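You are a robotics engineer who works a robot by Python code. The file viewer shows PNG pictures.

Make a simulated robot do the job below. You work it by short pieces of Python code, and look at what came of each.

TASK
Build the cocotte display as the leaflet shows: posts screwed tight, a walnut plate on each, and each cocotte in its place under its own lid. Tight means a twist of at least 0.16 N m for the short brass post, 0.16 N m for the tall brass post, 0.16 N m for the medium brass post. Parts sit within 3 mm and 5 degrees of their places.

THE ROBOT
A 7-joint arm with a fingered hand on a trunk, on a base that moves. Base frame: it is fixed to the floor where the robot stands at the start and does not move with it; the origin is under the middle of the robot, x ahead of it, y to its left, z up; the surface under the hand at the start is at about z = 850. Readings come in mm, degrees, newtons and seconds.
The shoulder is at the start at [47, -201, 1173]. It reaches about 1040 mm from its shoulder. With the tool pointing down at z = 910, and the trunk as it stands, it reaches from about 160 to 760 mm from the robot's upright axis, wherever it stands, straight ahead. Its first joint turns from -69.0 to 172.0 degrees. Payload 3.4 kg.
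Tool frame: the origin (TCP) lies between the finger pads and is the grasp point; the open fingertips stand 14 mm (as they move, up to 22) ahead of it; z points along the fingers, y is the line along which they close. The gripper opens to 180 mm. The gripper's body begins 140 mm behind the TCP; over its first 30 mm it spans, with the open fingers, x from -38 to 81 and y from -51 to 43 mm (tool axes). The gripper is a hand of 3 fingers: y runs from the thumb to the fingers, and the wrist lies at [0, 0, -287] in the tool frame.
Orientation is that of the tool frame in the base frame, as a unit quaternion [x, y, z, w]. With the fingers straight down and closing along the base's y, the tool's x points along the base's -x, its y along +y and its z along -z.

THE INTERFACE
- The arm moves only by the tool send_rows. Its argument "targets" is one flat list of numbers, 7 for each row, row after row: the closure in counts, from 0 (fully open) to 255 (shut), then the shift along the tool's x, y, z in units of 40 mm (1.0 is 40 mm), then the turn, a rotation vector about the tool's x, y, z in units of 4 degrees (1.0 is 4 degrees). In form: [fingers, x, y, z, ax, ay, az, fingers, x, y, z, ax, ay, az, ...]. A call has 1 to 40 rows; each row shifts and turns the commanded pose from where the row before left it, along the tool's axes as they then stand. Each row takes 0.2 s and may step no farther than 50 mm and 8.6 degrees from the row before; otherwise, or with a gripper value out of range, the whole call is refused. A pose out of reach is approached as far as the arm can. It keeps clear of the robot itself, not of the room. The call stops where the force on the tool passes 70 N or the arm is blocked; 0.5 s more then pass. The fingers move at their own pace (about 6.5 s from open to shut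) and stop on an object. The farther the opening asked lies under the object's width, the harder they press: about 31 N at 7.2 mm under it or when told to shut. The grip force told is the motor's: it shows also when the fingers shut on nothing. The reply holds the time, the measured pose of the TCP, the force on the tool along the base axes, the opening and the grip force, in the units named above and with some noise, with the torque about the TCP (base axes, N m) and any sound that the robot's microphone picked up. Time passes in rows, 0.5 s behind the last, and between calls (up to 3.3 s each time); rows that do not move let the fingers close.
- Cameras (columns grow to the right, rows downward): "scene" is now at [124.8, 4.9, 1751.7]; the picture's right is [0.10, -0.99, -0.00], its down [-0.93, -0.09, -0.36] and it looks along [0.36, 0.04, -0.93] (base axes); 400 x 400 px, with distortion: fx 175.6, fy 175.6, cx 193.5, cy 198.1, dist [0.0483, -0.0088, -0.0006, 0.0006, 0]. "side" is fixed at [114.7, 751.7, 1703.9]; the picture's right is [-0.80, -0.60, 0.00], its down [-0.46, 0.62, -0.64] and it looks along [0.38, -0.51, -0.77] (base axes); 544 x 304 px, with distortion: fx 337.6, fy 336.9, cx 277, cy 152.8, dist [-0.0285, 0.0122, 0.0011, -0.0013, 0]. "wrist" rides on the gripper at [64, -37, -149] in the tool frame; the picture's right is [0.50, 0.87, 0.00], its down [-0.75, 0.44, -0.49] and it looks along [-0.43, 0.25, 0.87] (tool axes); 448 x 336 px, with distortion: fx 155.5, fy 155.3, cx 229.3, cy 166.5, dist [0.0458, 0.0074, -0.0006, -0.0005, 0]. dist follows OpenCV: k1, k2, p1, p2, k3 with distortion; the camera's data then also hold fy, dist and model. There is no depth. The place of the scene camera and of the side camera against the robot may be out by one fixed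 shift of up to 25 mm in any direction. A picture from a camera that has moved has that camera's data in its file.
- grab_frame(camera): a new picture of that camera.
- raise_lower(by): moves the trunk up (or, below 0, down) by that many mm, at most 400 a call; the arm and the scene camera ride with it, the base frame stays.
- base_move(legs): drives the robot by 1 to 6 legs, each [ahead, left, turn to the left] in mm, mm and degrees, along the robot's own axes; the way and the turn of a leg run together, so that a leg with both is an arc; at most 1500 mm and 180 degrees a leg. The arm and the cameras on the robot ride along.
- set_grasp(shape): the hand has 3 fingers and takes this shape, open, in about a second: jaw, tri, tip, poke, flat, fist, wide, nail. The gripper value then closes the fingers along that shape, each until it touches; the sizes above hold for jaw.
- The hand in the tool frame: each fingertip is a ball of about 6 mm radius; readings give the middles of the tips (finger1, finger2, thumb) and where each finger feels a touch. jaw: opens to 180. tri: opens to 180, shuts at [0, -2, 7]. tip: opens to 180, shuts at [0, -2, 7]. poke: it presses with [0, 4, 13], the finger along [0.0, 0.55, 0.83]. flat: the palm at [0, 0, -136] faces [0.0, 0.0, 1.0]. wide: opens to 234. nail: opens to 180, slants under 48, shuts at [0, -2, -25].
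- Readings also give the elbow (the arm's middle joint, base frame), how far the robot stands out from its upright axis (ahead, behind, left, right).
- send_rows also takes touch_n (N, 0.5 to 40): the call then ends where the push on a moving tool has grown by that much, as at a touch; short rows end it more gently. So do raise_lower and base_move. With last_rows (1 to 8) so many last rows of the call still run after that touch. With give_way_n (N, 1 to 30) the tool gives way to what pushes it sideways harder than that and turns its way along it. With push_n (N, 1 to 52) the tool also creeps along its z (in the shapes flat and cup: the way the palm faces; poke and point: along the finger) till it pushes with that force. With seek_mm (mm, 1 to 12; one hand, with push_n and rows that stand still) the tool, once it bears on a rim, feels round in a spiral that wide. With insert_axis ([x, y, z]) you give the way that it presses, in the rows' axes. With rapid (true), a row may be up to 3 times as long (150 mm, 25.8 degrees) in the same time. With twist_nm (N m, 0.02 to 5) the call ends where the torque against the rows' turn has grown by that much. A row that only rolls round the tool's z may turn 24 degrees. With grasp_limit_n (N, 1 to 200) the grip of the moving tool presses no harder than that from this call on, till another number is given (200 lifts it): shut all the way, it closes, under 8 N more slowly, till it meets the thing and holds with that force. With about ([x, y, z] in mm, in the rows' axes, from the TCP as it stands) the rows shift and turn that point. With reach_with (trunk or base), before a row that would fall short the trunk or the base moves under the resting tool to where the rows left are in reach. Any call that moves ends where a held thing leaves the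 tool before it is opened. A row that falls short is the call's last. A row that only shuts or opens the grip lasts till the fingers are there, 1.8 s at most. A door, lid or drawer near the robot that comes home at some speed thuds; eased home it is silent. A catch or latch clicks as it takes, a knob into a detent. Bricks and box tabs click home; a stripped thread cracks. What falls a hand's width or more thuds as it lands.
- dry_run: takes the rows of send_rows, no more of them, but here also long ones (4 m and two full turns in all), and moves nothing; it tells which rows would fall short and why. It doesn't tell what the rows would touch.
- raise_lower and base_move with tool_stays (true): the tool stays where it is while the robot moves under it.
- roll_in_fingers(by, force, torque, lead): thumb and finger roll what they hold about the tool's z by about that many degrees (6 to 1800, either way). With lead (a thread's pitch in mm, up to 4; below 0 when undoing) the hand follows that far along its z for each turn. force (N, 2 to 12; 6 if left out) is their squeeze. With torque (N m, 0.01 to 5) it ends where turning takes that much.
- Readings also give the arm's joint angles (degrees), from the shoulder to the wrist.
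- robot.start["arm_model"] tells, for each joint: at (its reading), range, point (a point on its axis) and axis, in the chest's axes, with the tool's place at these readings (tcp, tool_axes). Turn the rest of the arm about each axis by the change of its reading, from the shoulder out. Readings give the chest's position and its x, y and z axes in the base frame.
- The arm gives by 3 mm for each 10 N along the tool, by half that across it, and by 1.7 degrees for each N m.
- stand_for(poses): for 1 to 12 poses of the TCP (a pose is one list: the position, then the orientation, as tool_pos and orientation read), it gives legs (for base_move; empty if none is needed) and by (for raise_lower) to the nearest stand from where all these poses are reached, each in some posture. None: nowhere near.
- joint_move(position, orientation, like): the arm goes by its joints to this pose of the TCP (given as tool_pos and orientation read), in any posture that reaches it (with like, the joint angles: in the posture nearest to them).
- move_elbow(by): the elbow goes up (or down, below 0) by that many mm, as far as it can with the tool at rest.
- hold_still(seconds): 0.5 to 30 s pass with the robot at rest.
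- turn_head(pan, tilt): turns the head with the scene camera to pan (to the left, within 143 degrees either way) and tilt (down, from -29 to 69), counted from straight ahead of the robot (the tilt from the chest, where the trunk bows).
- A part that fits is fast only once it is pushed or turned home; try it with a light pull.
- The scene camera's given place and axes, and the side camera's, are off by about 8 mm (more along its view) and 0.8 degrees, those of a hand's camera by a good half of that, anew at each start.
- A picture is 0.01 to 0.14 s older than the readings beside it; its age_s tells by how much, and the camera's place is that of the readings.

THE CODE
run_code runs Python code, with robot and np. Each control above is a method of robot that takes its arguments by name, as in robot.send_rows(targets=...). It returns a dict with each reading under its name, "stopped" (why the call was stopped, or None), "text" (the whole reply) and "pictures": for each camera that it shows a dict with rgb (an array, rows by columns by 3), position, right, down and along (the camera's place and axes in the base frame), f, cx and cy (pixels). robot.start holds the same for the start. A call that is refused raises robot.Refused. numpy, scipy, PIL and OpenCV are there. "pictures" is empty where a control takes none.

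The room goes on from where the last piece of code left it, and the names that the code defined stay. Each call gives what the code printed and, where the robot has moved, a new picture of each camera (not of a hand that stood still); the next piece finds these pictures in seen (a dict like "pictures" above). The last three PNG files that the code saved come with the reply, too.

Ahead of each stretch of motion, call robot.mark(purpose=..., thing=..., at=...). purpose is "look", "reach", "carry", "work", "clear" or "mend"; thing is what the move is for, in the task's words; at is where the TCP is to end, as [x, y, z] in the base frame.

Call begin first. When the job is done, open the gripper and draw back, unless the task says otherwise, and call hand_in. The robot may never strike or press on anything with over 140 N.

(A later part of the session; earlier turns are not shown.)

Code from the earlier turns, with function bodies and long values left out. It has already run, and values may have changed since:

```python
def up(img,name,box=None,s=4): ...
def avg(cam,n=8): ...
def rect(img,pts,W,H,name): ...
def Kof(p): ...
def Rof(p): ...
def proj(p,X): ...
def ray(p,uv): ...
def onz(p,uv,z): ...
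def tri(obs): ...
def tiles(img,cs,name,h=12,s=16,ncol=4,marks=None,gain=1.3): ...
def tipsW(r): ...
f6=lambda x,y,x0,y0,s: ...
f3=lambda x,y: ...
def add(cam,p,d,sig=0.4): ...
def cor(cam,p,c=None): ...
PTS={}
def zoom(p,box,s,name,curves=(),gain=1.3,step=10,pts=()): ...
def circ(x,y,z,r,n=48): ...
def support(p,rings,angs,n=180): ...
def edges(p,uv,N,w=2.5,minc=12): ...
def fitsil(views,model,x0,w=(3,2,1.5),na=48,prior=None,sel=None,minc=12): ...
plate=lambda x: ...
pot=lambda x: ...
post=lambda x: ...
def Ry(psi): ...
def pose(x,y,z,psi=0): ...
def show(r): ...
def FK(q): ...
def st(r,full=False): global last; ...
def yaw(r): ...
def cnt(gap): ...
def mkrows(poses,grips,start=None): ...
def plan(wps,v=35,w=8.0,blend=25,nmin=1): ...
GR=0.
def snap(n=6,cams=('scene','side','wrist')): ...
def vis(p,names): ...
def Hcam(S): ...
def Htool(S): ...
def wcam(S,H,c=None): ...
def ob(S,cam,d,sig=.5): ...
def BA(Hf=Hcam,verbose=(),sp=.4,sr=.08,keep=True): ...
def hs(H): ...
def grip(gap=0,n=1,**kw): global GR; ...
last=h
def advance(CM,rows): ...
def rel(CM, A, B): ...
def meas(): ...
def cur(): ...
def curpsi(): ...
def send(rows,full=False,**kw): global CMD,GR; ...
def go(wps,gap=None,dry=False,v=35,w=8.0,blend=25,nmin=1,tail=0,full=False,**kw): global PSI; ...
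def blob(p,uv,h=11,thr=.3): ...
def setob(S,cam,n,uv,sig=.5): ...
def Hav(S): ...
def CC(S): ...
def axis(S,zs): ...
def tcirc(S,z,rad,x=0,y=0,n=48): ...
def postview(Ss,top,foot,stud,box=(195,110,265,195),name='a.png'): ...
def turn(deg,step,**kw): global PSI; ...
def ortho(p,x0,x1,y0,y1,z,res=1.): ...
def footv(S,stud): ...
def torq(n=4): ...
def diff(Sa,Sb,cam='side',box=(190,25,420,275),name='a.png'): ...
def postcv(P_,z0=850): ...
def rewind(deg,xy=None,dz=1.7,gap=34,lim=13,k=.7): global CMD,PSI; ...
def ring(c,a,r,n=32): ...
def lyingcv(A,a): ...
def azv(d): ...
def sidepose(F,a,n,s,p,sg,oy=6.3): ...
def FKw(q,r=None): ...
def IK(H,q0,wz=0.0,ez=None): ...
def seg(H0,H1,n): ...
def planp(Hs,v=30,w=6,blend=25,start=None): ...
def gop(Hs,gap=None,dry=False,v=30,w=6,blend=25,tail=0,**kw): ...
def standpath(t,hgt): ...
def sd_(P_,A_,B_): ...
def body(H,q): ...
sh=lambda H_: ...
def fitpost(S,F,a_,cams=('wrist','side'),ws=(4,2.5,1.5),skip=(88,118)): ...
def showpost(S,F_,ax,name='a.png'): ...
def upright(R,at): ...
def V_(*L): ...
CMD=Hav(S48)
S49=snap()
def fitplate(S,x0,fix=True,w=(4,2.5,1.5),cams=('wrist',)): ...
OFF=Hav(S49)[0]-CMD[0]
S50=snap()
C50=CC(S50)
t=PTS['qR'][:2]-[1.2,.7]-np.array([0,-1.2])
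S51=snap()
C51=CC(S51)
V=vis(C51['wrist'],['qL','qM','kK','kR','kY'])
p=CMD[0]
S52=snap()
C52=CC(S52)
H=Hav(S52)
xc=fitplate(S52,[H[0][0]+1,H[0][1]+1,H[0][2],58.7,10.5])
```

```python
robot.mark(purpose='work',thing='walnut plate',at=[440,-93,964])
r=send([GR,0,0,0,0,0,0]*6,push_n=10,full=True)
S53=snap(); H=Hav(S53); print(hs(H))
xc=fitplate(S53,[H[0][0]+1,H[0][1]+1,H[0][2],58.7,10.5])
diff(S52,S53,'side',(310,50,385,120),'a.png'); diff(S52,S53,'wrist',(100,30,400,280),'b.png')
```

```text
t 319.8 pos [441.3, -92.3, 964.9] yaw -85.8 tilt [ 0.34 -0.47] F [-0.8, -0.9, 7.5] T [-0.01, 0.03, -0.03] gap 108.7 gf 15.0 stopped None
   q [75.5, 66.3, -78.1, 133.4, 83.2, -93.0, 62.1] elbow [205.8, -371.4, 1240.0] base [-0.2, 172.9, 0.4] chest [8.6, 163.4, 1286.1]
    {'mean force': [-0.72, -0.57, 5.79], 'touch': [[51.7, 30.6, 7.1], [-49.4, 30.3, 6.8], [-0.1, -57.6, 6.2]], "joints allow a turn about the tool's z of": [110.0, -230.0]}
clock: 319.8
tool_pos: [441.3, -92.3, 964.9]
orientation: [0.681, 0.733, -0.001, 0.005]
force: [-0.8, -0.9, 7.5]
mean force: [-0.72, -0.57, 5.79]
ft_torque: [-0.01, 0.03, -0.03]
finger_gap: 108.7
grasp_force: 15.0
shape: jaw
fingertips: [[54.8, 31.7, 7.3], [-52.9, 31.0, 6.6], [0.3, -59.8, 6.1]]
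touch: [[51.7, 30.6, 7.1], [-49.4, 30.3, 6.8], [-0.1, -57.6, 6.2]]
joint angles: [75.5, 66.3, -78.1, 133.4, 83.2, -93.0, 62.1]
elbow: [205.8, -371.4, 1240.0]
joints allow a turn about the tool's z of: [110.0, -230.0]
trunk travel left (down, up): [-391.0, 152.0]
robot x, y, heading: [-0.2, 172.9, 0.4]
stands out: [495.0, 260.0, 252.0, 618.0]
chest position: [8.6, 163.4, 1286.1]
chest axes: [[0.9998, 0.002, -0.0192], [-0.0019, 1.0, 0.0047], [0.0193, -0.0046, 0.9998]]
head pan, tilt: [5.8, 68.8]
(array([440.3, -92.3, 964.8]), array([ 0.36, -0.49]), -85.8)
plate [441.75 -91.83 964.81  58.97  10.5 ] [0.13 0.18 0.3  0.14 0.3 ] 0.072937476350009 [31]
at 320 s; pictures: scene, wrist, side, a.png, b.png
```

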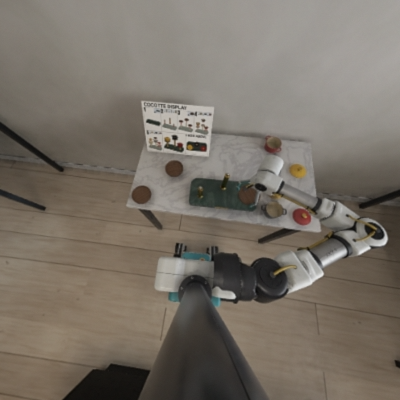

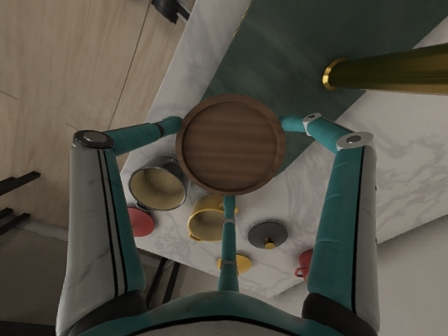

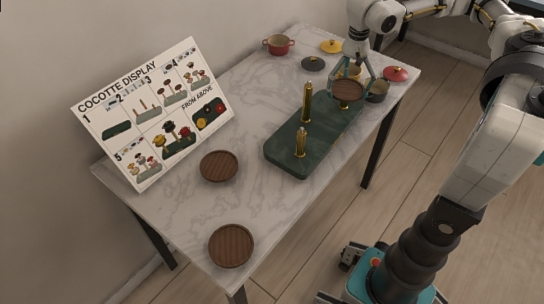

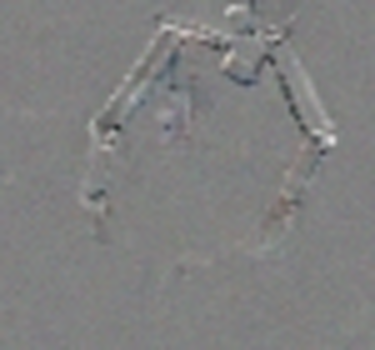

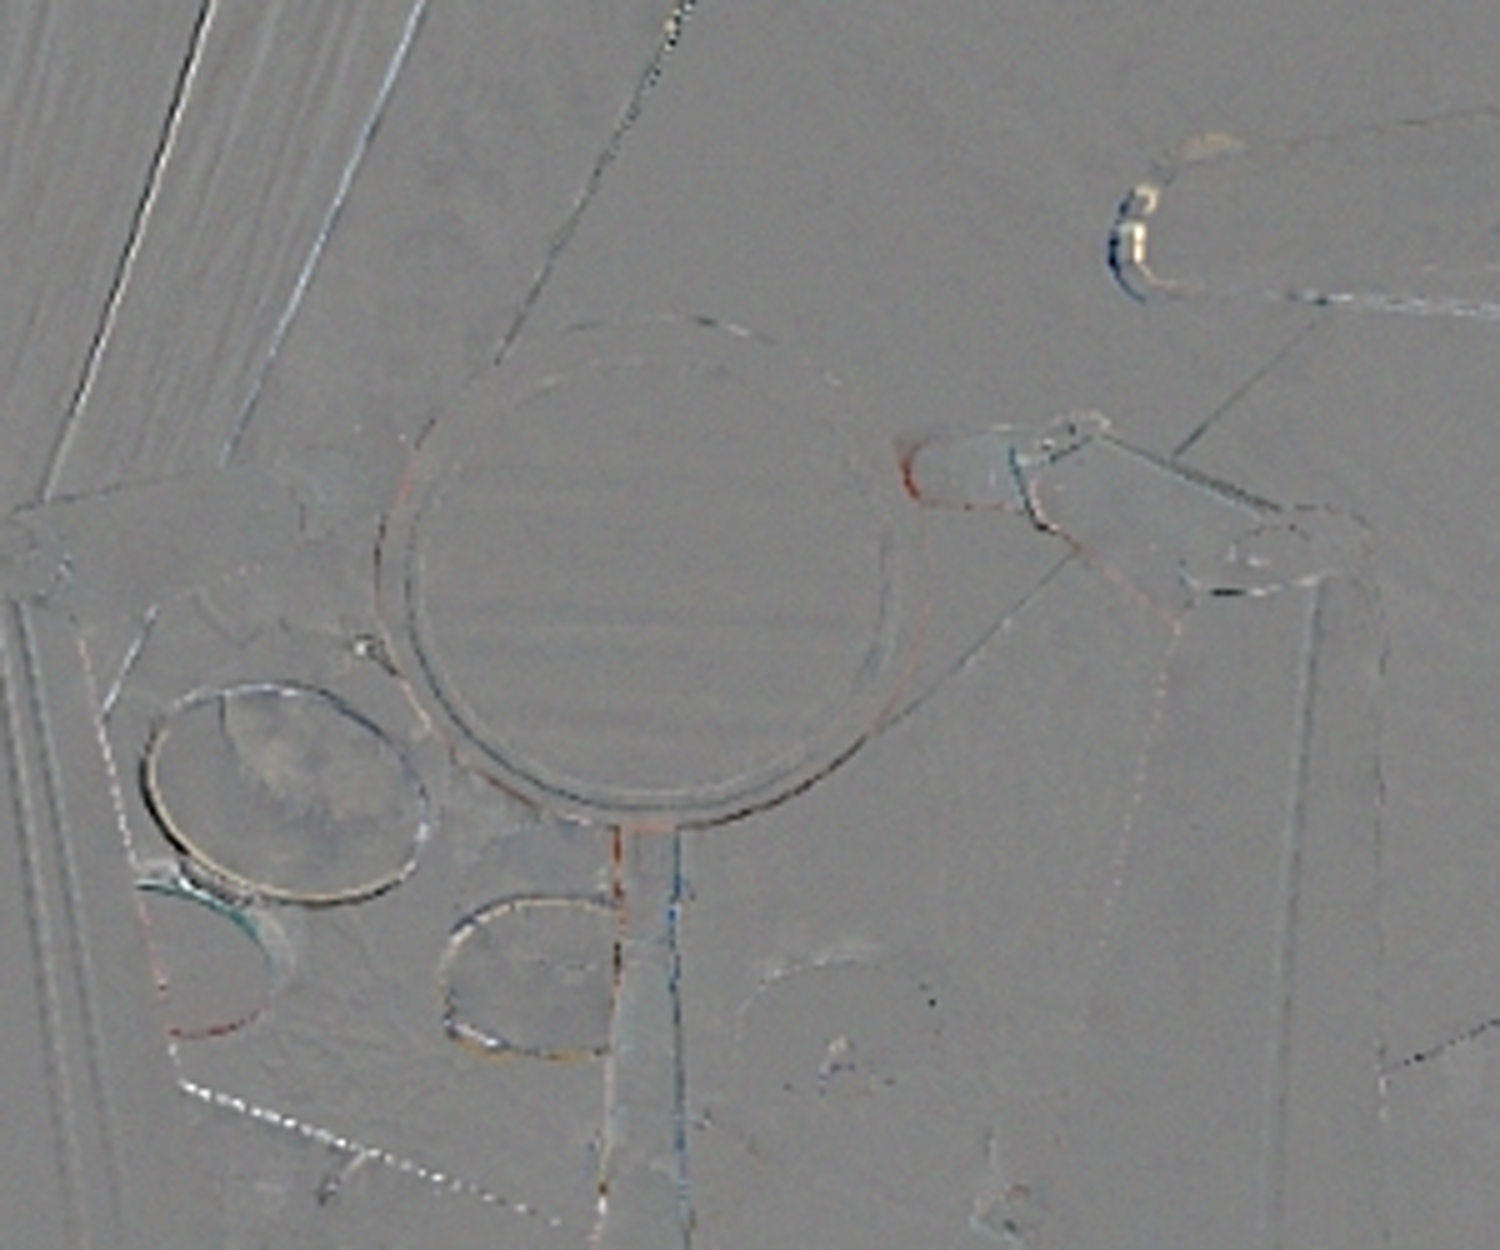

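```python
CMD=(Hav(S53)[0]-[0,0,2.5],Hav(S53)[1])
robot.mark(purpose='clear',thing='walnut plate',at=[441,-92,1090])
r=grip(142)
robot.mark(purpose='reach',thing='walnut plate',at=[418.5,532.5,883])
W=[(441,-92,1098,-85),(425,200,1098,-80),(418.5,532.5,1010,-75),(418.5,532.5,925,-75)]
r=go(W,v=36,blend=40)
S54=snap(); C54=CC(S54); print(hs(Hav(S54)),Hav(S54)[0]-CMD[0])
xc=fitplate(S54,[418.5,532.5,883,58.6,10.5])
zoom(C54['wrist'],(150,70,310,210),5,'a.png',curves=[circ(*r_) for r_ in plate(xc)])
zoom(C54['side'],(280,55,385,170),9,'b.png',curves=[circ(*r_) for r_ in plate([441.1,-91.5,965,58.6,10.5])])
```

```text
t 322.0 pos [440.1, -92.6, 965.5] yaw -85.7 tilt [ 0.26 -0.4 ] F [0.0, 0.0, 0.2] T [0.0, 0.04, 0.0] gap 141.1 gf 0.0 stopped None
   q [75.5, 66.4, -78.0, 133.5, 83.5, -93.1, 62.1] elbow [203.5, -370.5, 1242.9] base [-0.1, 172.9, 0.4] chest [8.9, 163.4, 1284.2]
    {'mean force': [-0.32, 0.06, -0.26], "joints allow a turn about the tool's z of": [110.0, -230.0]}
   tips [[68.0, 38.5, 7.4], [-67.0, 38.3, 6.8], [0.0, -77.3, 6.7]]
26 rows
t 327.9 pos [417.8, 516.0, 1006.5] yaw -75.4 tilt [0.05 0.25] F [-1.0, 0.0, 0.0] T [0.0, 0.01, -0.02] gap 141.2 gf 0.1 stopped None
   q [90.7, -23.1, -88.0, 74.8, 89.1, -91.7, 83.4] elbow [367.1, 153.4, 1283.6] base [-0.1, 172.9, 0.4] chest [8.9, 170.5, 1283.0]
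    {'out of reach, approached as far as the arm can': 'row 23 (row 23: joint 2 at its end (1 is at the shoulder); short by 29.0 mm and 0.0 degrees)', "joints allow a turn about the tool's z of": [90.0, -250.0]}
   meas-cmd [ -0.7 -16.5  81.5]
(array([ 418.1,  517.6, 1006.7]), array([-0.04,  0.29]), -75.3) [ -0.36 -14.9   81.69]
plate [417.45 532.23 883.    58.77  10.5 ] [0.11 0.11 0.3  0.1  0.3 ] 0.09582311231419878 [72]
at 328 s; pictures: scene, wrist, side, a.png, b.png
```

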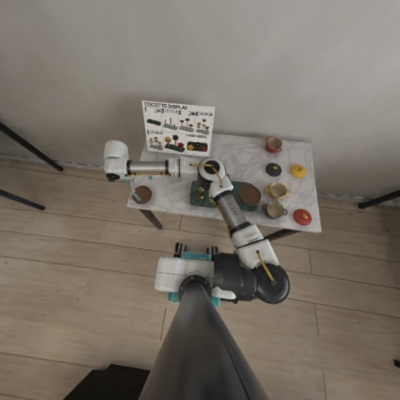

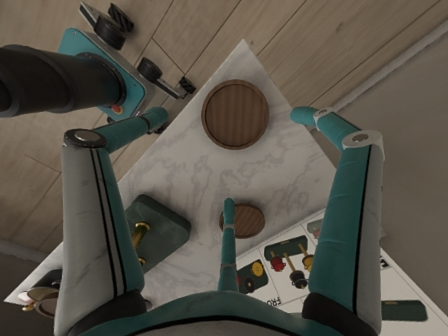

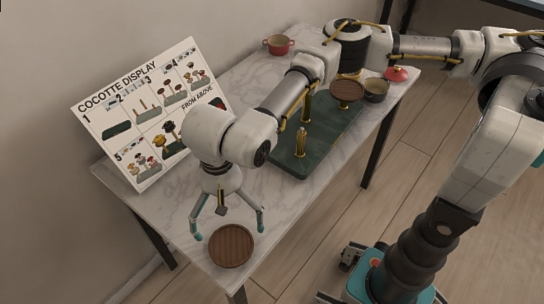

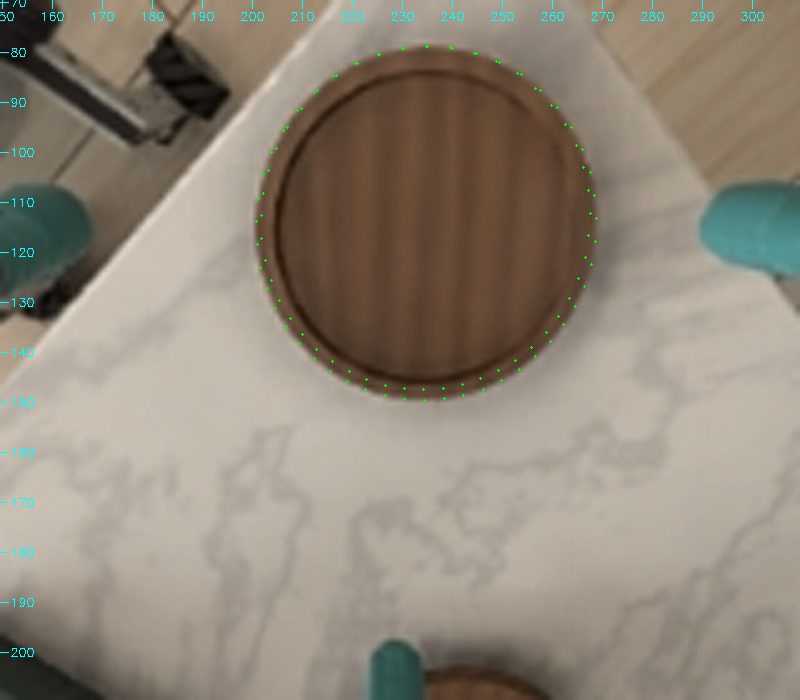

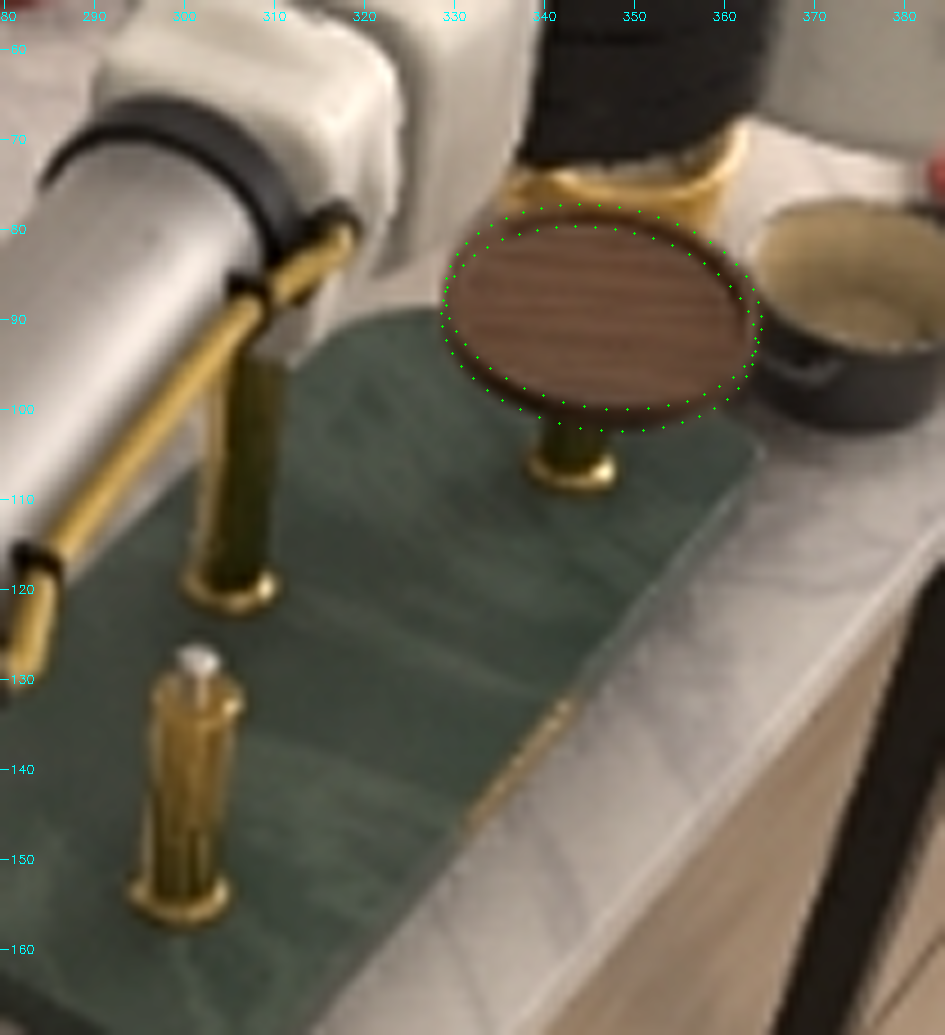

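```python
r=st(robot.base_move(legs=[[0,60,0]],tool_stays=True))
S55=snap(); C55=CC(S55); CMD=Hav(S55); print(hs(CMD))
xc=fitplate(S55,[418,532.3,883,58.6,10.5])
V=vis(C55['wrist'],['qL','qM','Tfl']); print(V); tiles(S55['wrist']['rgb'],[v[1] for v in V],'b.png',ncol=3)
go([(xc[0],xc[1],930,-75),(xc[0],xc[1],883,-75)],dry=True)
```

```text
t 329.9 pos [418.7, 513.7, 1006.6] yaw -75.5 tilt [-0.04  0.32] F [1.3, -0.3, 0.1] T [-0.03, 0.0, -0.02] gap 141.2 gf 0.2 stopped None
   q [90.0, -13.0, -87.5, 89.0, 88.8, -92.4, 87.5] elbow [396.9, 147.1, 1279.7] base [-1.0, 228.2, 0.3] chest [9.2, 229.0, 1283.5]
(array([ 418.5,  515.7, 1006.5]), array([-0.08,  0.37]), -75.4)
plate [417.2  531.81 883.    58.73  10.5 ] [0.11 0.1  0.3  0.09 0.3 ] 0.09042436143602986 [72]
[('qL', array([109.94, 279.  ])), ('Tfl', array([243.52,  38.  ]))]
7 every row is in reach
fingertips at the last pose, as now bent (base frame): [[437.0, 608.0, 875.0], [471.0, 478.0, 876.0], [342.0, 512.0, 875.0]]
at 330 s; pictures: scene, wrist, side, b.png
```

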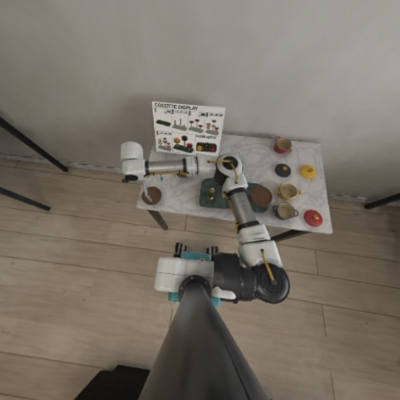

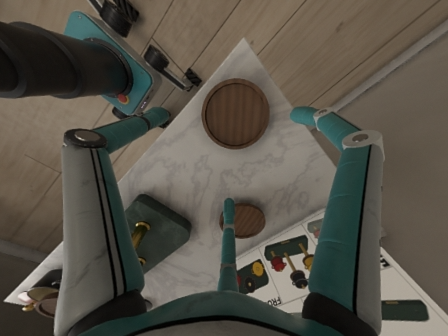

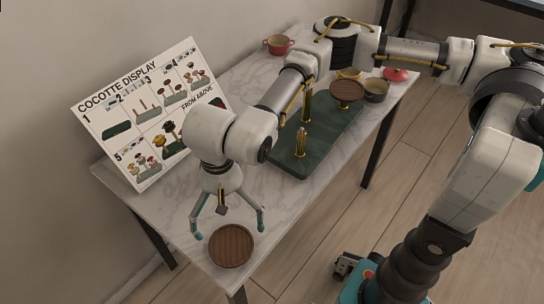

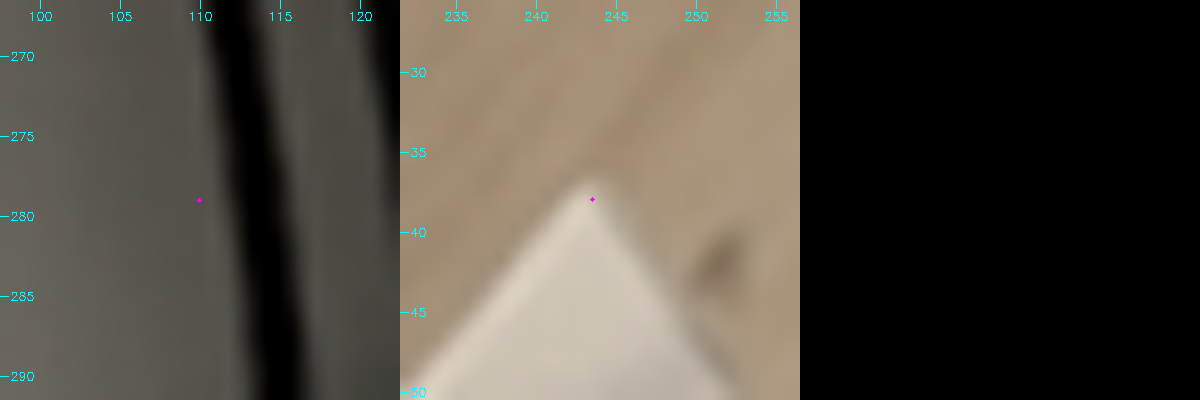

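```python
PSI=-75
def takeplate(xc,psi):
    S=snap(); H=Hav(S); print(hs(H)); x=fitplate(S,[xc[0],xc[1],883,58.6,10.5]); off=H[0]-CMD[0]
    _,_,m,E=fitsil([CC(S)['wrist']],plate,x,prior=[20,20,.3,2,.3],w=(1.5,),na=72)
    if np.hypot(*(x[:2]-H[0][:2]))>5 or len(E[0])<50: print('plate not where expected'); return S,None
    go([(x[0]-off[0],x[1]-off[1],883-off[2]*.7,psi)],gap=136,v=12)
    grip(0,3,grasp_limit_n=15)
    S=snap(); H=Hav(S); print(hs(H)); x=fitplate(S,[H[0][0],H[0][1],883,58.6,10.5]); print('offset',x[:3]-H[0])
    zoom(CC(S)['wrist'],(150,70,310,220),6,'a.png',curves=[circ(*r_) for r_ in plate(x)])
    return S,x[:3]-H[0]
r=go([(xc[0],xc[1]+.3,965,-75),(xc[0],xc[1]+.3,922,-75)],v=22,blend=15)
S56,po=takeplate(xc,-75)
```

```text
7 rows
t 331.8 pos [416.4, 531.5, 920.9] yaw -74.9 tilt [-0.14 -0.18] F [0.3, -0.1, -0.7] T [0.0, -0.01, 0.01] gap 141.2 gf 0.0 stopped None
   q [83.1, -16.1, -94.2, 83.8, 82.8, -87.3, 85.3] elbow [385.4, 168.7, 1231.5] base [-1.0, 228.4, 0.3] chest [9.2, 229.3, 1283.5]
    {"joints allow a turn about the tool's z of": [90.0, -250.0]}
   meas-cmd [-0.8 -0.6 -1.1]
(array([417.4, 532. , 921.7]), array([-0.13, -0.18]), -74.9)
plate [417.24 531.84 883.    58.63  10.5 ] [0.11 0.11 0.3  0.11 0.3 ] 0.09392411815323912 [72]
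6 rows
t 333.4 pos [416.8, 534.0, 882.4] yaw -74.9 tilt [-0.14 -0.18] F [-0.2, -0.7, -0.2] T [0.03, -0.01, -0.02] gap 135.7 gf 0.1 stopped None
   q [80.6, -16.6, -97.9, 82.1, 80.9, -84.0, 84.8] elbow [381.0, 167.8, 1214.7] base [-1.0, 228.4, 0.3] chest [9.1, 229.3, 1283.6]
    {"joints allow a turn about the tool's z of": [90.0, -250.0]}
   meas-cmd [-0.3  2.  -0.8]
t 335.1 pos [416.9, 533.7, 882.3] yaw -74.9 tilt [ 0.02 -0.16] F [-1.1, -1.2, -0.6] T [0.02, -0.03, -0.03] gap 108.8 gf 15.1 stopped None
   q [80.6, -16.5, -97.9, 82.1, 80.8, -84.0, 84.8] elbow [381.0, 167.8, 1214.7] base [-1.0, 228.4, 0.3] chest [9.1, 229.2, 1283.6]
    {'mean force': [-0.26, 0.14, -0.11], 'touch': [[51.5, 30.3, 7.0], [-52.1, 30.7, 7.1], [0.0, -55.7, 6.5]], "joints allow a turn about the tool's z of": [90.0, -250.0]}
   tips [[54.1, 32.2, 7.2], [-55.0, 32.7, 6.9], [0.2, -59.9, 7.1]]
(array([416.3, 533.5, 882.3]), array([-0.08, -0.17]), -74.9)
plate [418.36 533.57 883.    58.48  10.48] [0.12 0.12 0.3  0.13 0.3 ] 0.092169583739389 [67]
offset [2.1  0.09 0.7 ]
at 335 s; pictures: scene, wrist, side, a.png
```

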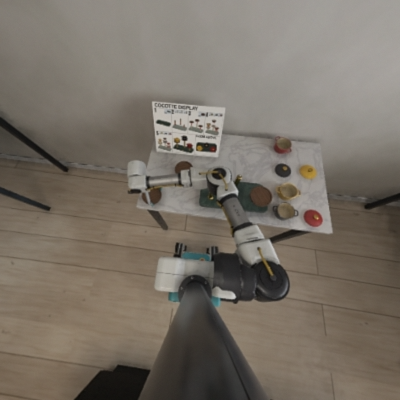

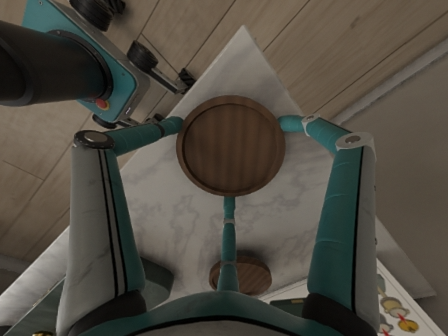

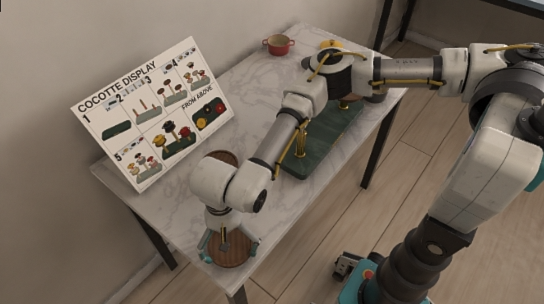

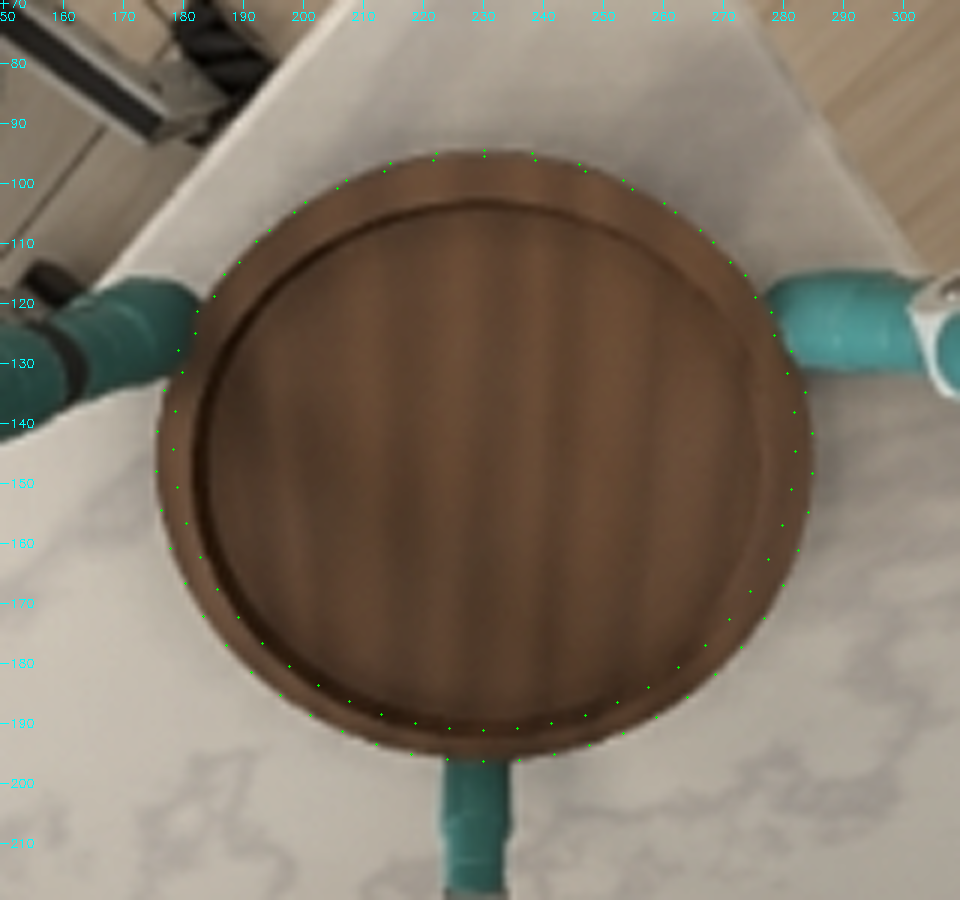

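```python
def okrun(W,**kw):
    Q=plan(W,**kw); t=robot.dry_run(targets=mkrows([(q[:3],Ry(q[3])) for q in Q],[GR]*len(Q)))['text']
    if not t.startswith('every row is in reach'): raise RuntimeError(t)
def seatplate(q,psi,po):
    S=snap(); H=Hav(S); print(hs(H),H[0]-CMD[0]); x=fitplate(S,[H[0][0]+po[0],H[0][1]+po[1],H[0][2]+po[2],58.6,10.5])
    hub=x[:3]+33*H[1].apply([0,0,1]); d=.85*(q-hub)[:2]; print('hub',hub,'d',d)
    if np.hypot(*d)>5: raise RuntimeError('far off')
    p=CMD[0]; g=hub[2]-q[2]
    go([(p[0]+d[0],p[1]+d[1],p[2]-g+4.5,psi),(p[0]+d[0],p[1]+d[1],p[2]-g-23,psi)],v=2.5,blend=2,touch_n=6)
    S=snap(); H=Hav(S); x=fitplate(S,[H[0][0]+po[0],H[0][1]+po[1],H[0][2]+po[2],58.6,10.5]); print(hs(H),'depth on the pin',q[2]-(x[2]-33))
    u,v=proj(CC(S)['side'],q)[0].round().astype(int)
    zoom(CC(S)['side'],(u-40,v-35,u+40,v+40),10,'a.png',curves=[circ(*r_) for r_ in plate(x)])
    return S,q[2]-(x[2]-33)
robot.mark(purpose='carry',thing='walnut plate',at=[443,178,1016])
p=CMD[0]; t=PTS['qL'][:2]-po[:2]-np.array([-.7,0])
W=[(p[0],p[1],970,-75),(432,310,1062,-72),(t[0],t[1],1064,-70),(t[0],t[1],1042,-70)]
okrun(W); r=go(W,v=30,blend=30,tail=1)
S57,dep=seatplate(PTS['qL'],-70,po)
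```

```text
19 rows
t 340.4 pos [441.0, 179.8, 1041.0] yaw -69.8 tilt [ 0.03 -0.16] F [0.7, 0.0, -1.9] T [0.0, 0.02, -0.02] gap 108.8 gf 15.3 stopped None
   q [90.4, 36.1, -81.5, 128.4, 94.5, -96.9, 72.5] elbow [354.7, -170.9, 1288.2] base [-1.0, 228.4, 0.3] chest [8.9, 225.4, 1283.8]
    {'touch': [[51.1, 30.5, 6.2], [-51.1, 31.1, 6.6], [-0.4, -56.5, 6.9]], "joints allow a turn about the tool's z of": [100.0, -240.0]}
   meas-cmd [-0.5  1.5 -1. ]
(array([ 441.3,  180.1, 1041.1]), array([ 0.01, -0.08]), -69.9) [-0.24  1.8  -0.9 ]
plate [ 443.47  180.62 1041.8    58.46   10.51] [0.14 0.13 0.3  0.13 0.3 ] 0.09819274114326215 [50]
hub [ 443.48  180.57 1008.8 ] d [-0.46 -1.86]
16 rows
t 343.9 pos [442.0, 176.9, 1015.5] yaw -70.0 tilt [ 0.03 -0.16] F [0.1, 0.5, -0.6] T [-0.04, -0.01, -0.04] gap 108.7 gf 15.3 stopped stopped in row 15: the force on the tool changed by as much as was asked; the commanded pose now lies on the row's line, as far along as the tool got
   q [87.9, 36.6, -83.3, 129.0, 90.9, -95.6, 72.3] elbow [353.0, -174.4, 1272.7] base [-1.1, 228.4, 0.3] chest [8.4, 225.4, 1283.7]
    {'touch': [[51.1, 30.2, 7.1], [-51.2, 31.4, 6.8], [0.5, -56.0, 7.2]], "joints allow a turn about the tool's z of": [100.0, -240.0], 'stopped in row 15': "the force on the tool changed by as much as was asked; the commanded pose now lies on the row's line, as far along as the tool got"}
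plate [ 443.66  178.43 1016.03   58.48   10.54] [0.14 0.15 0.3  0.14 0.31] 0.09886703959438074 [44]
(array([ 441.4,  177.7, 1015.3]), array([-0.  , -0.13]), -70.0) depth on the pin 16.495127198246678
at 344 s; pictures: scene, wrist, side, a.png
```

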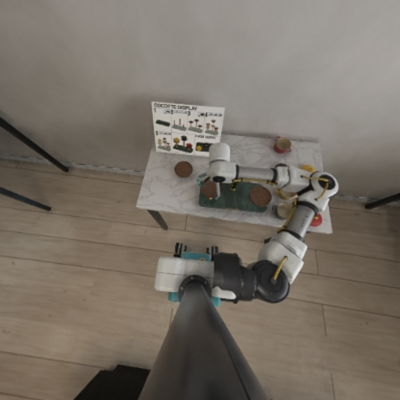

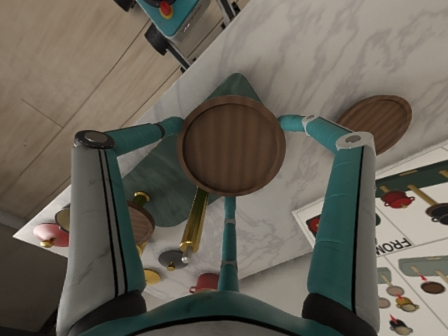

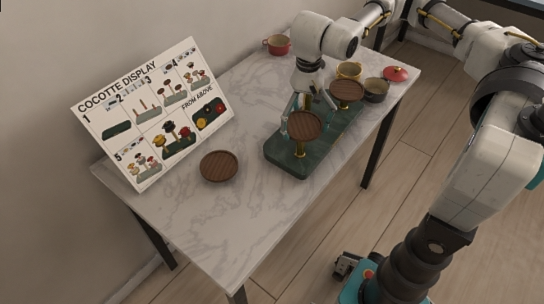

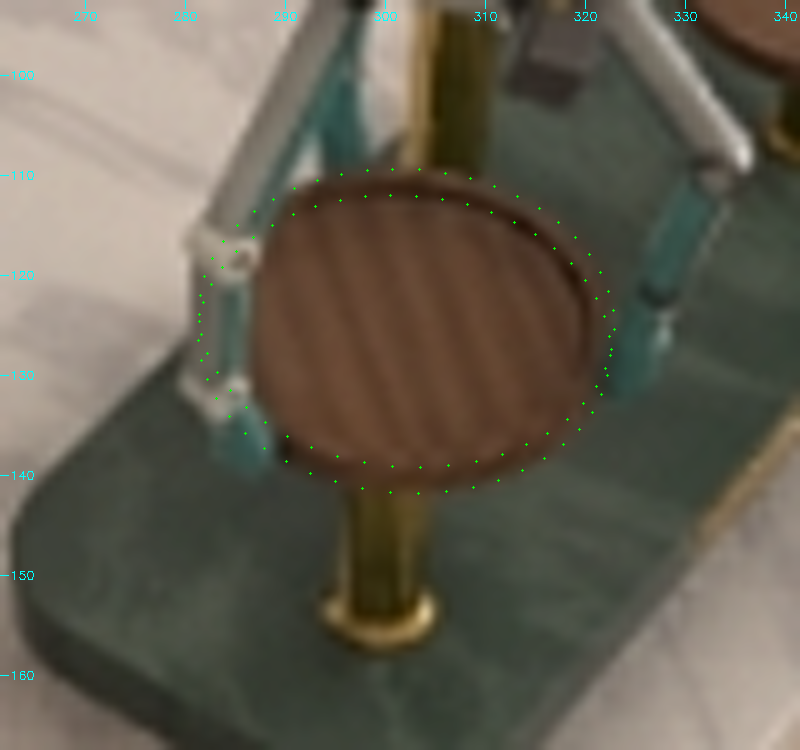

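```python
CMD=(Hav(S57)[0],Ry(-70)); PSI=-70
robot.mark(purpose='clear',thing='walnut plate',at=[443,178,1070])
r=grip(142)
robot.mark(purpose='reach',thing='walnut plate',at=[618,360,883])
W=[(442,178,1075,-70),(600,342,1060,-70),(617.8,360.5,990,-70),(617.8,360.5,922,-70)]
okrun(W); r=go(W,v=26,blend=28)
S58,po=takeplate([617.8,360.5],-70)
```

```text
t 345.3 pos [442.3, 176.7, 1015.3] yaw -70.0 tilt [ 0.09 -0.07] F [0.2, 0.4, 0.4] T [-0.01, 0.0, 0.01] gap 140.7 gf 0.1 stopped None
   q [87.9, 36.7, -83.3, 129.1, 90.8, -95.5, 72.3] elbow [353.0, -174.4, 1272.7] base [-0.9, 228.4, 0.3] chest [8.7, 225.5, 1283.8]
    {'mean force': [-0.02, 0.0, 0.05], "joints allow a turn about the tool's z of": [100.0, -240.0]}
   tips [[67.7, 39.3, 7.1], [-67.3, 38.7, 6.6], [-0.2, -77.5, 7.0]]
19 rows
t 349.6 pos [617.5, 360.1, 921.4] yaw -69.8 tilt [ 0.09 -0.07] F [-0.1, 0.8, 0.2] T [0.01, 0.02, -0.02] gap 139.9 gf 0.0 stopped None
   q [83.2, 0.6, -90.4, 71.8, 82.3, -87.1, 51.5] elbow [407.7, 57.6, 1232.9] base [-0.9, 228.4, 0.3] chest [9.7, 227.7, 1285.2]
    {"joints allow a turn about the tool's z of": [120.0, -220.0]}
   meas-cmd [-0.3 -0.4 -0.6]
(array([617.1, 360.9, 921.3]), array([ 0.13, -0.04]), -69.9)
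plate [617.21 360.4  883.    58.49  10.48] [0.12 0.11 0.3  0.11 0.3 ] 0.09350270802140605 [72]
6 rows
t 351.2 pos [616.6, 360.8, 885.1] yaw -70.0 tilt [ 0.09 -0.07] F [-0.7, -0.3, 0.0] T [0.02, -0.01, -0.02] gap 135.3 gf 0.0 stopped None
   q [80.2, -0.1, -91.7, 69.9, 80.0, -84.7, 50.6] elbow [405.0, 62.1, 1216.1] base [-1.0, 228.4, 0.3] chest [9.7, 227.7, 1285.1]
    {"joints allow a turn about the tool's z of": [120.0, -220.0]}
   meas-cmd [-1.4  0.8  1.6]
t 352.9 pos [616.5, 360.8, 884.7] yaw -69.8 tilt [0. 0.] F [-1.2, -0.8, 0.2] T [0.01, 0.05, -0.01] gap 109.4 gf 15.2 stopped None
   q [80.1, 0.0, -91.7, 69.9, 80.0, -84.7, 50.6] elbow [402.4, 63.0, 1214.0] base [-1.0, 228.4, 0.3] chest [9.6, 227.7, 1285.1]
    {'mean force': [-0.64, -0.06, 0.11], 'touch': [[50.7, 29.6, 7.2], [-50.2, 30.0, 6.0], [0.4, -57.9, 7.4]], "joints allow a turn about the tool's z of": [120.0, -220.0]}
   tips [[53.9, 30.6, 7.6], [-54.0, 30.8, 7.2], [0.2, -60.1, 7.3]]
(array([616.5, 361.1, 884.6]), array([0.04, 0.01]), -69.8)
plate [618.11 360.89 883.    58.83  10.44] [0.13 0.12 0.3  0.13 0.32] 0.09523274181535842 [67]
offset [ 1.57 -0.16 -1.58]
at 353 s; pictures: scene, wrist, side, a.png
```

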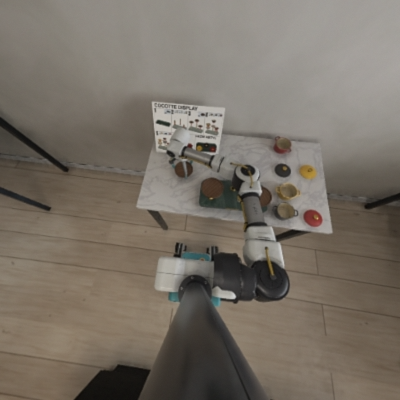

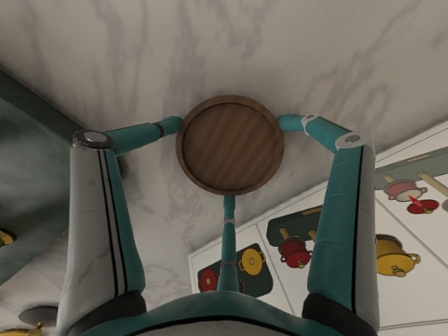

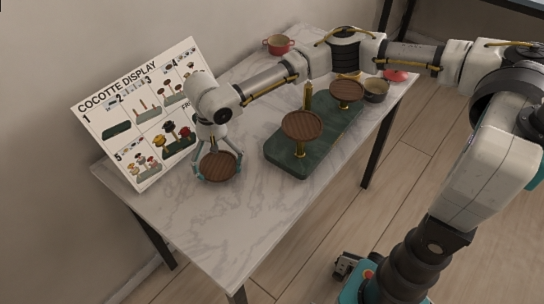

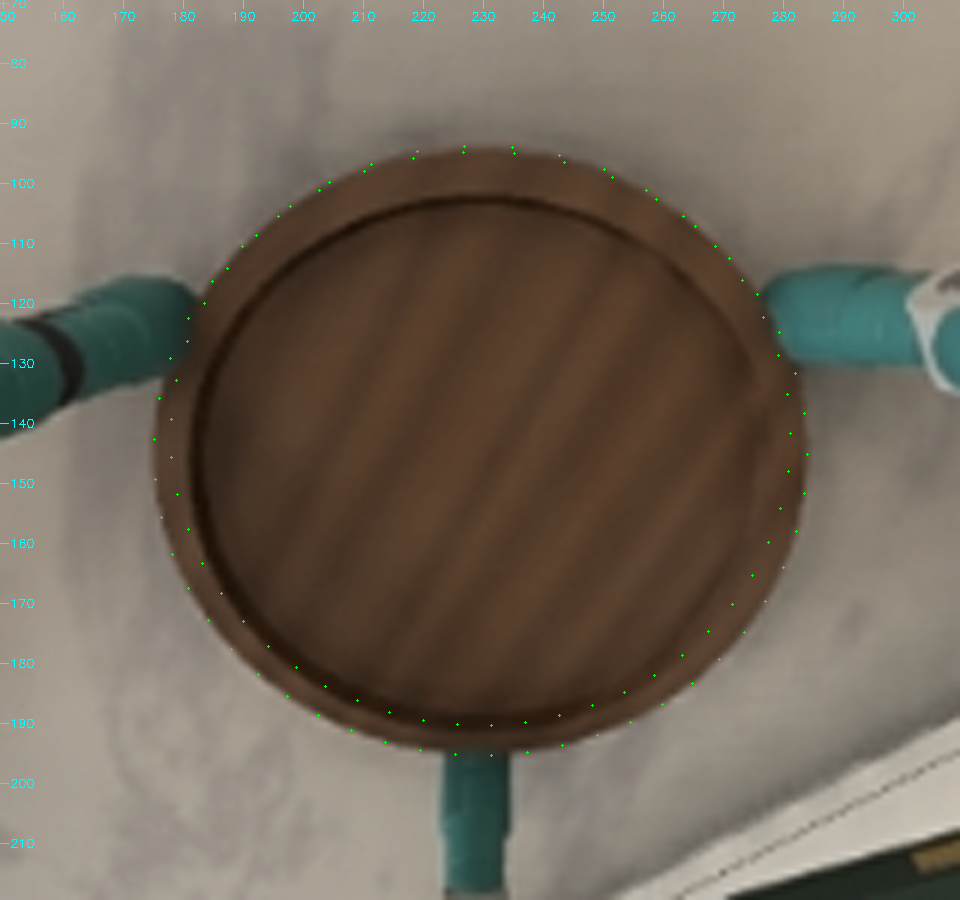

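```python
S59=snap(); print(hs(Hav(S59)))
C=CC(S59)
zoom(C['scene'],(80,60,330,280),4,'a.png',step=20)
zoom(C['side'],(140,30,480,260),3,'b.png',step=20)
zoom(C['wrist'],(0,0,448,336),2,'c.png',step=40)
q=PTS['qM']; t=q[:2]-po[:2]
W=[(618,360,940,-70),(612,345,1085,-70),(575,220,1118,-70),(t[0],t[1],1118,-70),(t[0],t[1],1094,-70)]
go(W,v=30,blend=30,tail=1,dry=True)
print(last['text'])
```

```text
(array([616.5, 361.1, 884.6]), array([0.04, 0.01]), -69.8)
21 every row is in reach
fingertips at the last pose, as now bent (base frame): [[521.0, 105.0, 1087.0], [558.0, 3.0, 1087.0], [453.0, 23.0, 1087.0]]
clock: 352.9
tool_pos: [616.5, 360.8, 884.7]
orientation: [0.572, 0.82, 0.0, 0.0]
force: [-1.2, -0.8, 0.2]
mean force: [-0.64, -0.06, 0.11]
ft_torque: [0.01, 0.05, -0.01]
finger_gap: 109.4
grasp_force: 15.2
shape: jaw
fingertips: [[53.9, 30.6, 7.6], [-54.0, 30.8, 7.2], [0.2, -60.1, 7.3]]
touch: [[50.7, 29.6, 7.2], [-50.2, 30.0, 6.0], [0.4, -57.9, 7.4]]
joint angles: [80.1, 0.0, -91.7, 69.9, 80.0, -84.7, 50.6]
elbow: [402.4, 63.0, 1214.0]
joints allow a turn about the tool's z of: [120.0, -220.0]
trunk travel left (down, up): [-391.0, 151.0]
robot x, y, heading: [-1.0, 228.4, 0.3]
stands out: [689.0, 262.0, 244.0, 262.0]
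chest position: [9.6, 227.7, 1285.1]
chest axes: [[0.9998, 0.0019, -0.0212], [-0.0018, 1.0, 0.0014], [0.0212, -0.0014, 0.9998]]
head pan, tilt: [5.8, 68.8]
at 353 s; pictures: scene, wrist, side, a.png, b.png, c.png
```

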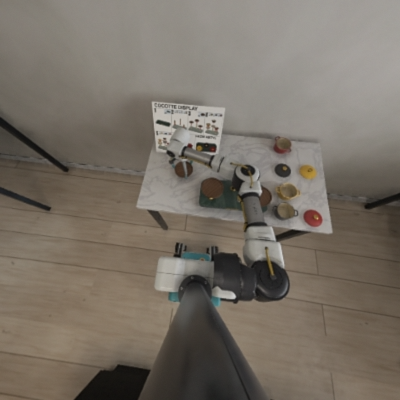

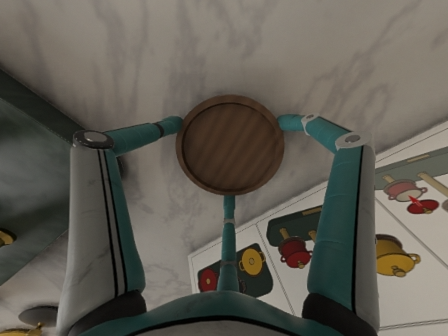

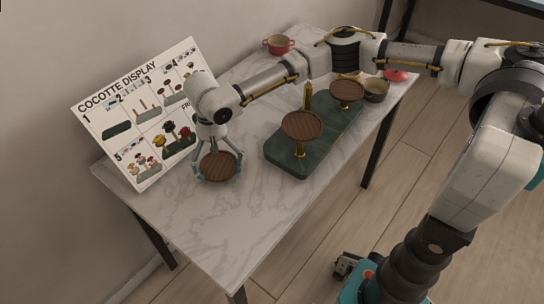

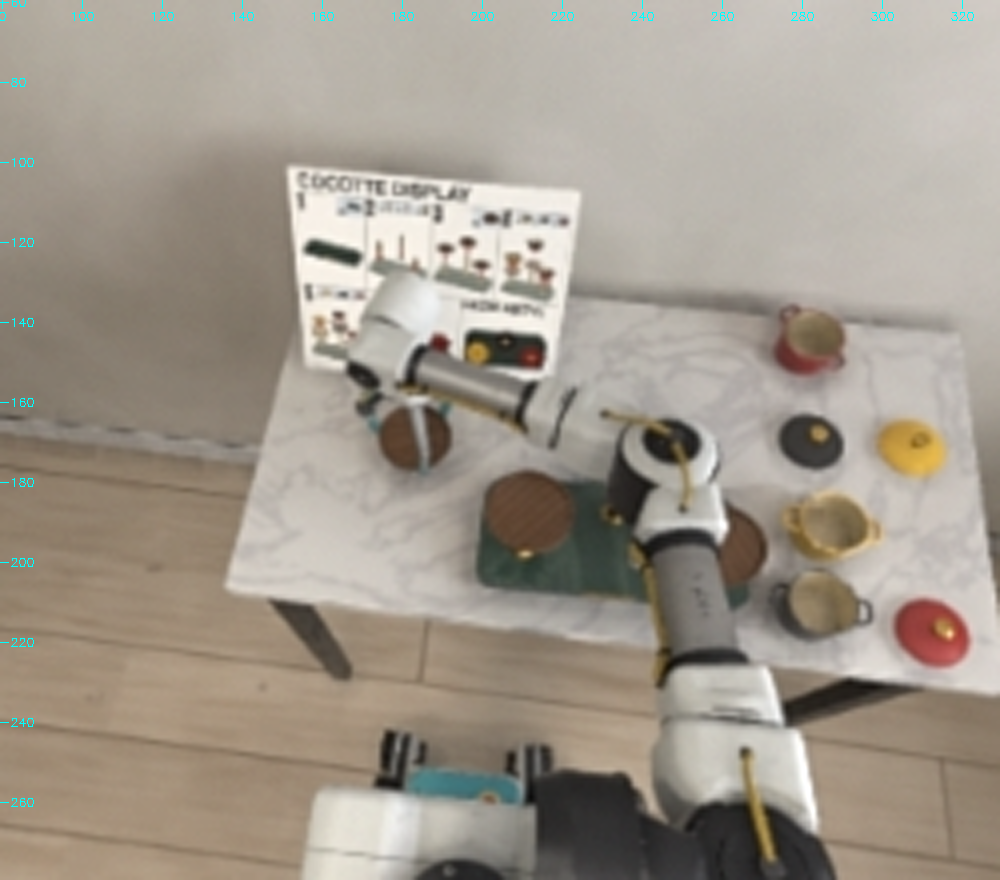

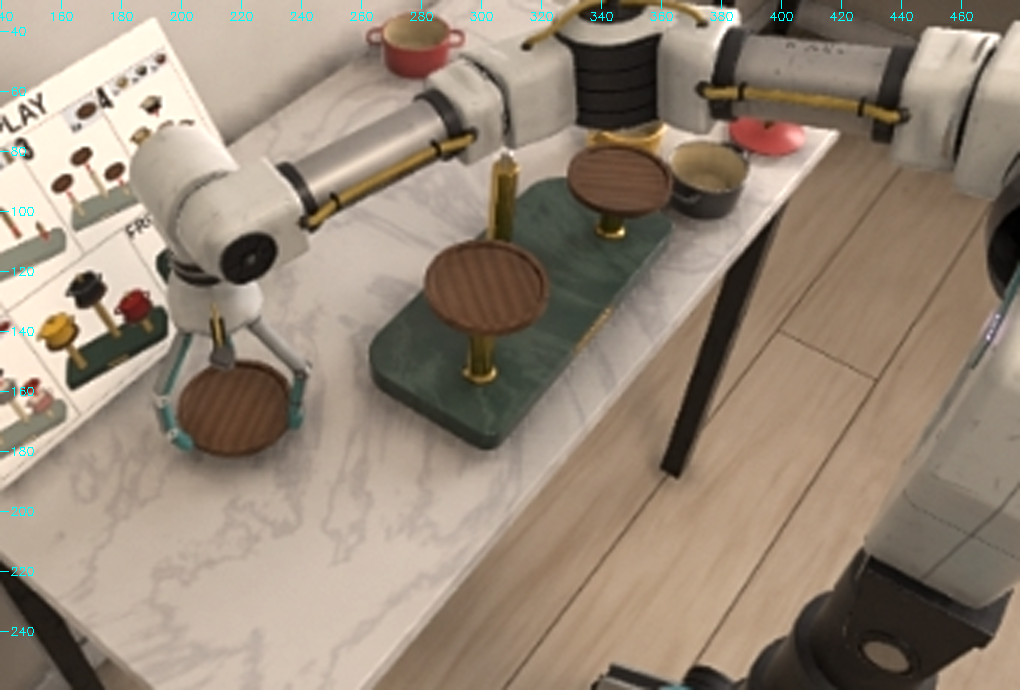

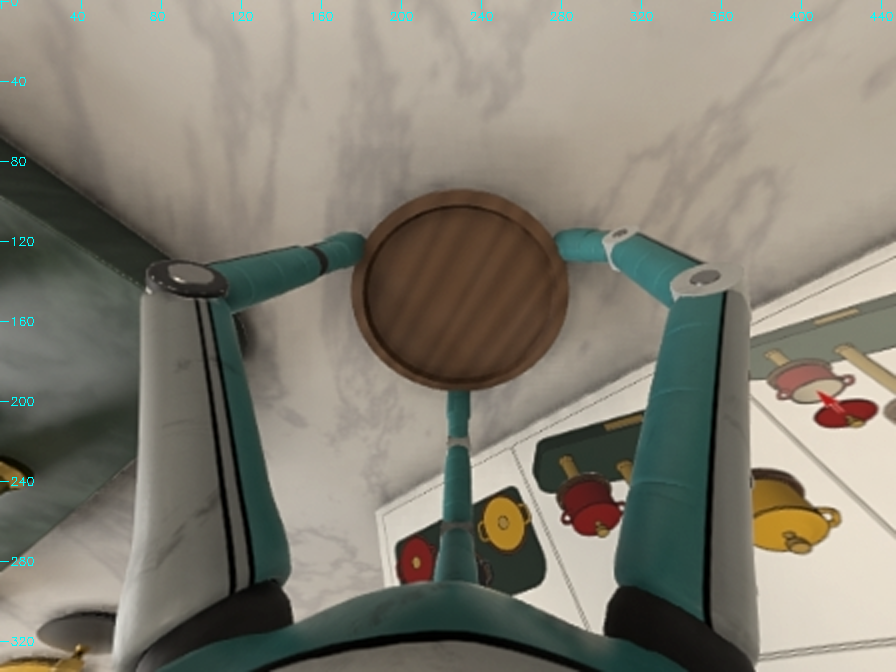

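```python
robot.mark(purpose='carry',thing='walnut plate',at=[511,43,1067])
W=[(618,360,930,-70),(606,325,1085,-70),(572,220,1116,-70),(t[0],t[1],1116,-70),(t[0],t[1],1094,-70)]
okrun(W); r=go(W,v=28,blend=30,tail=1); print(r['joint angles'] if 'joint angles' in r else r['text'])
```

```text
21 rows
t 357.7 pos [509.9, 43.4, 1095.0] yaw -69.9 tilt [-0.09  0.07] F [0.3, 0.6, -2.1] T [0.02, 0.02, 0.01] gap 108.9 gf 14.8 stopped None
   q [98.0, 50.1, -81.6, 118.8, 100.5, -99.9, 49.9] elbow [295.4, -242.6, 1316.9] base [-1.0, 228.4, 0.3] chest [9.1, 223.2, 1281.1]
    {'touch': [[51.0, 29.5, 6.7], [-50.4, 30.0, 5.8], [-0.5, -56.6, 6.5]], "joints allow a turn about the tool's z of": [120.0, -220.0]}
   meas-cmd [-0.5  0.2  1. ]
[98.0, 50.1, -81.6, 118.8, 100.5, -99.9, 49.9]
at 358 s; pictures: scene, wrist, side
```

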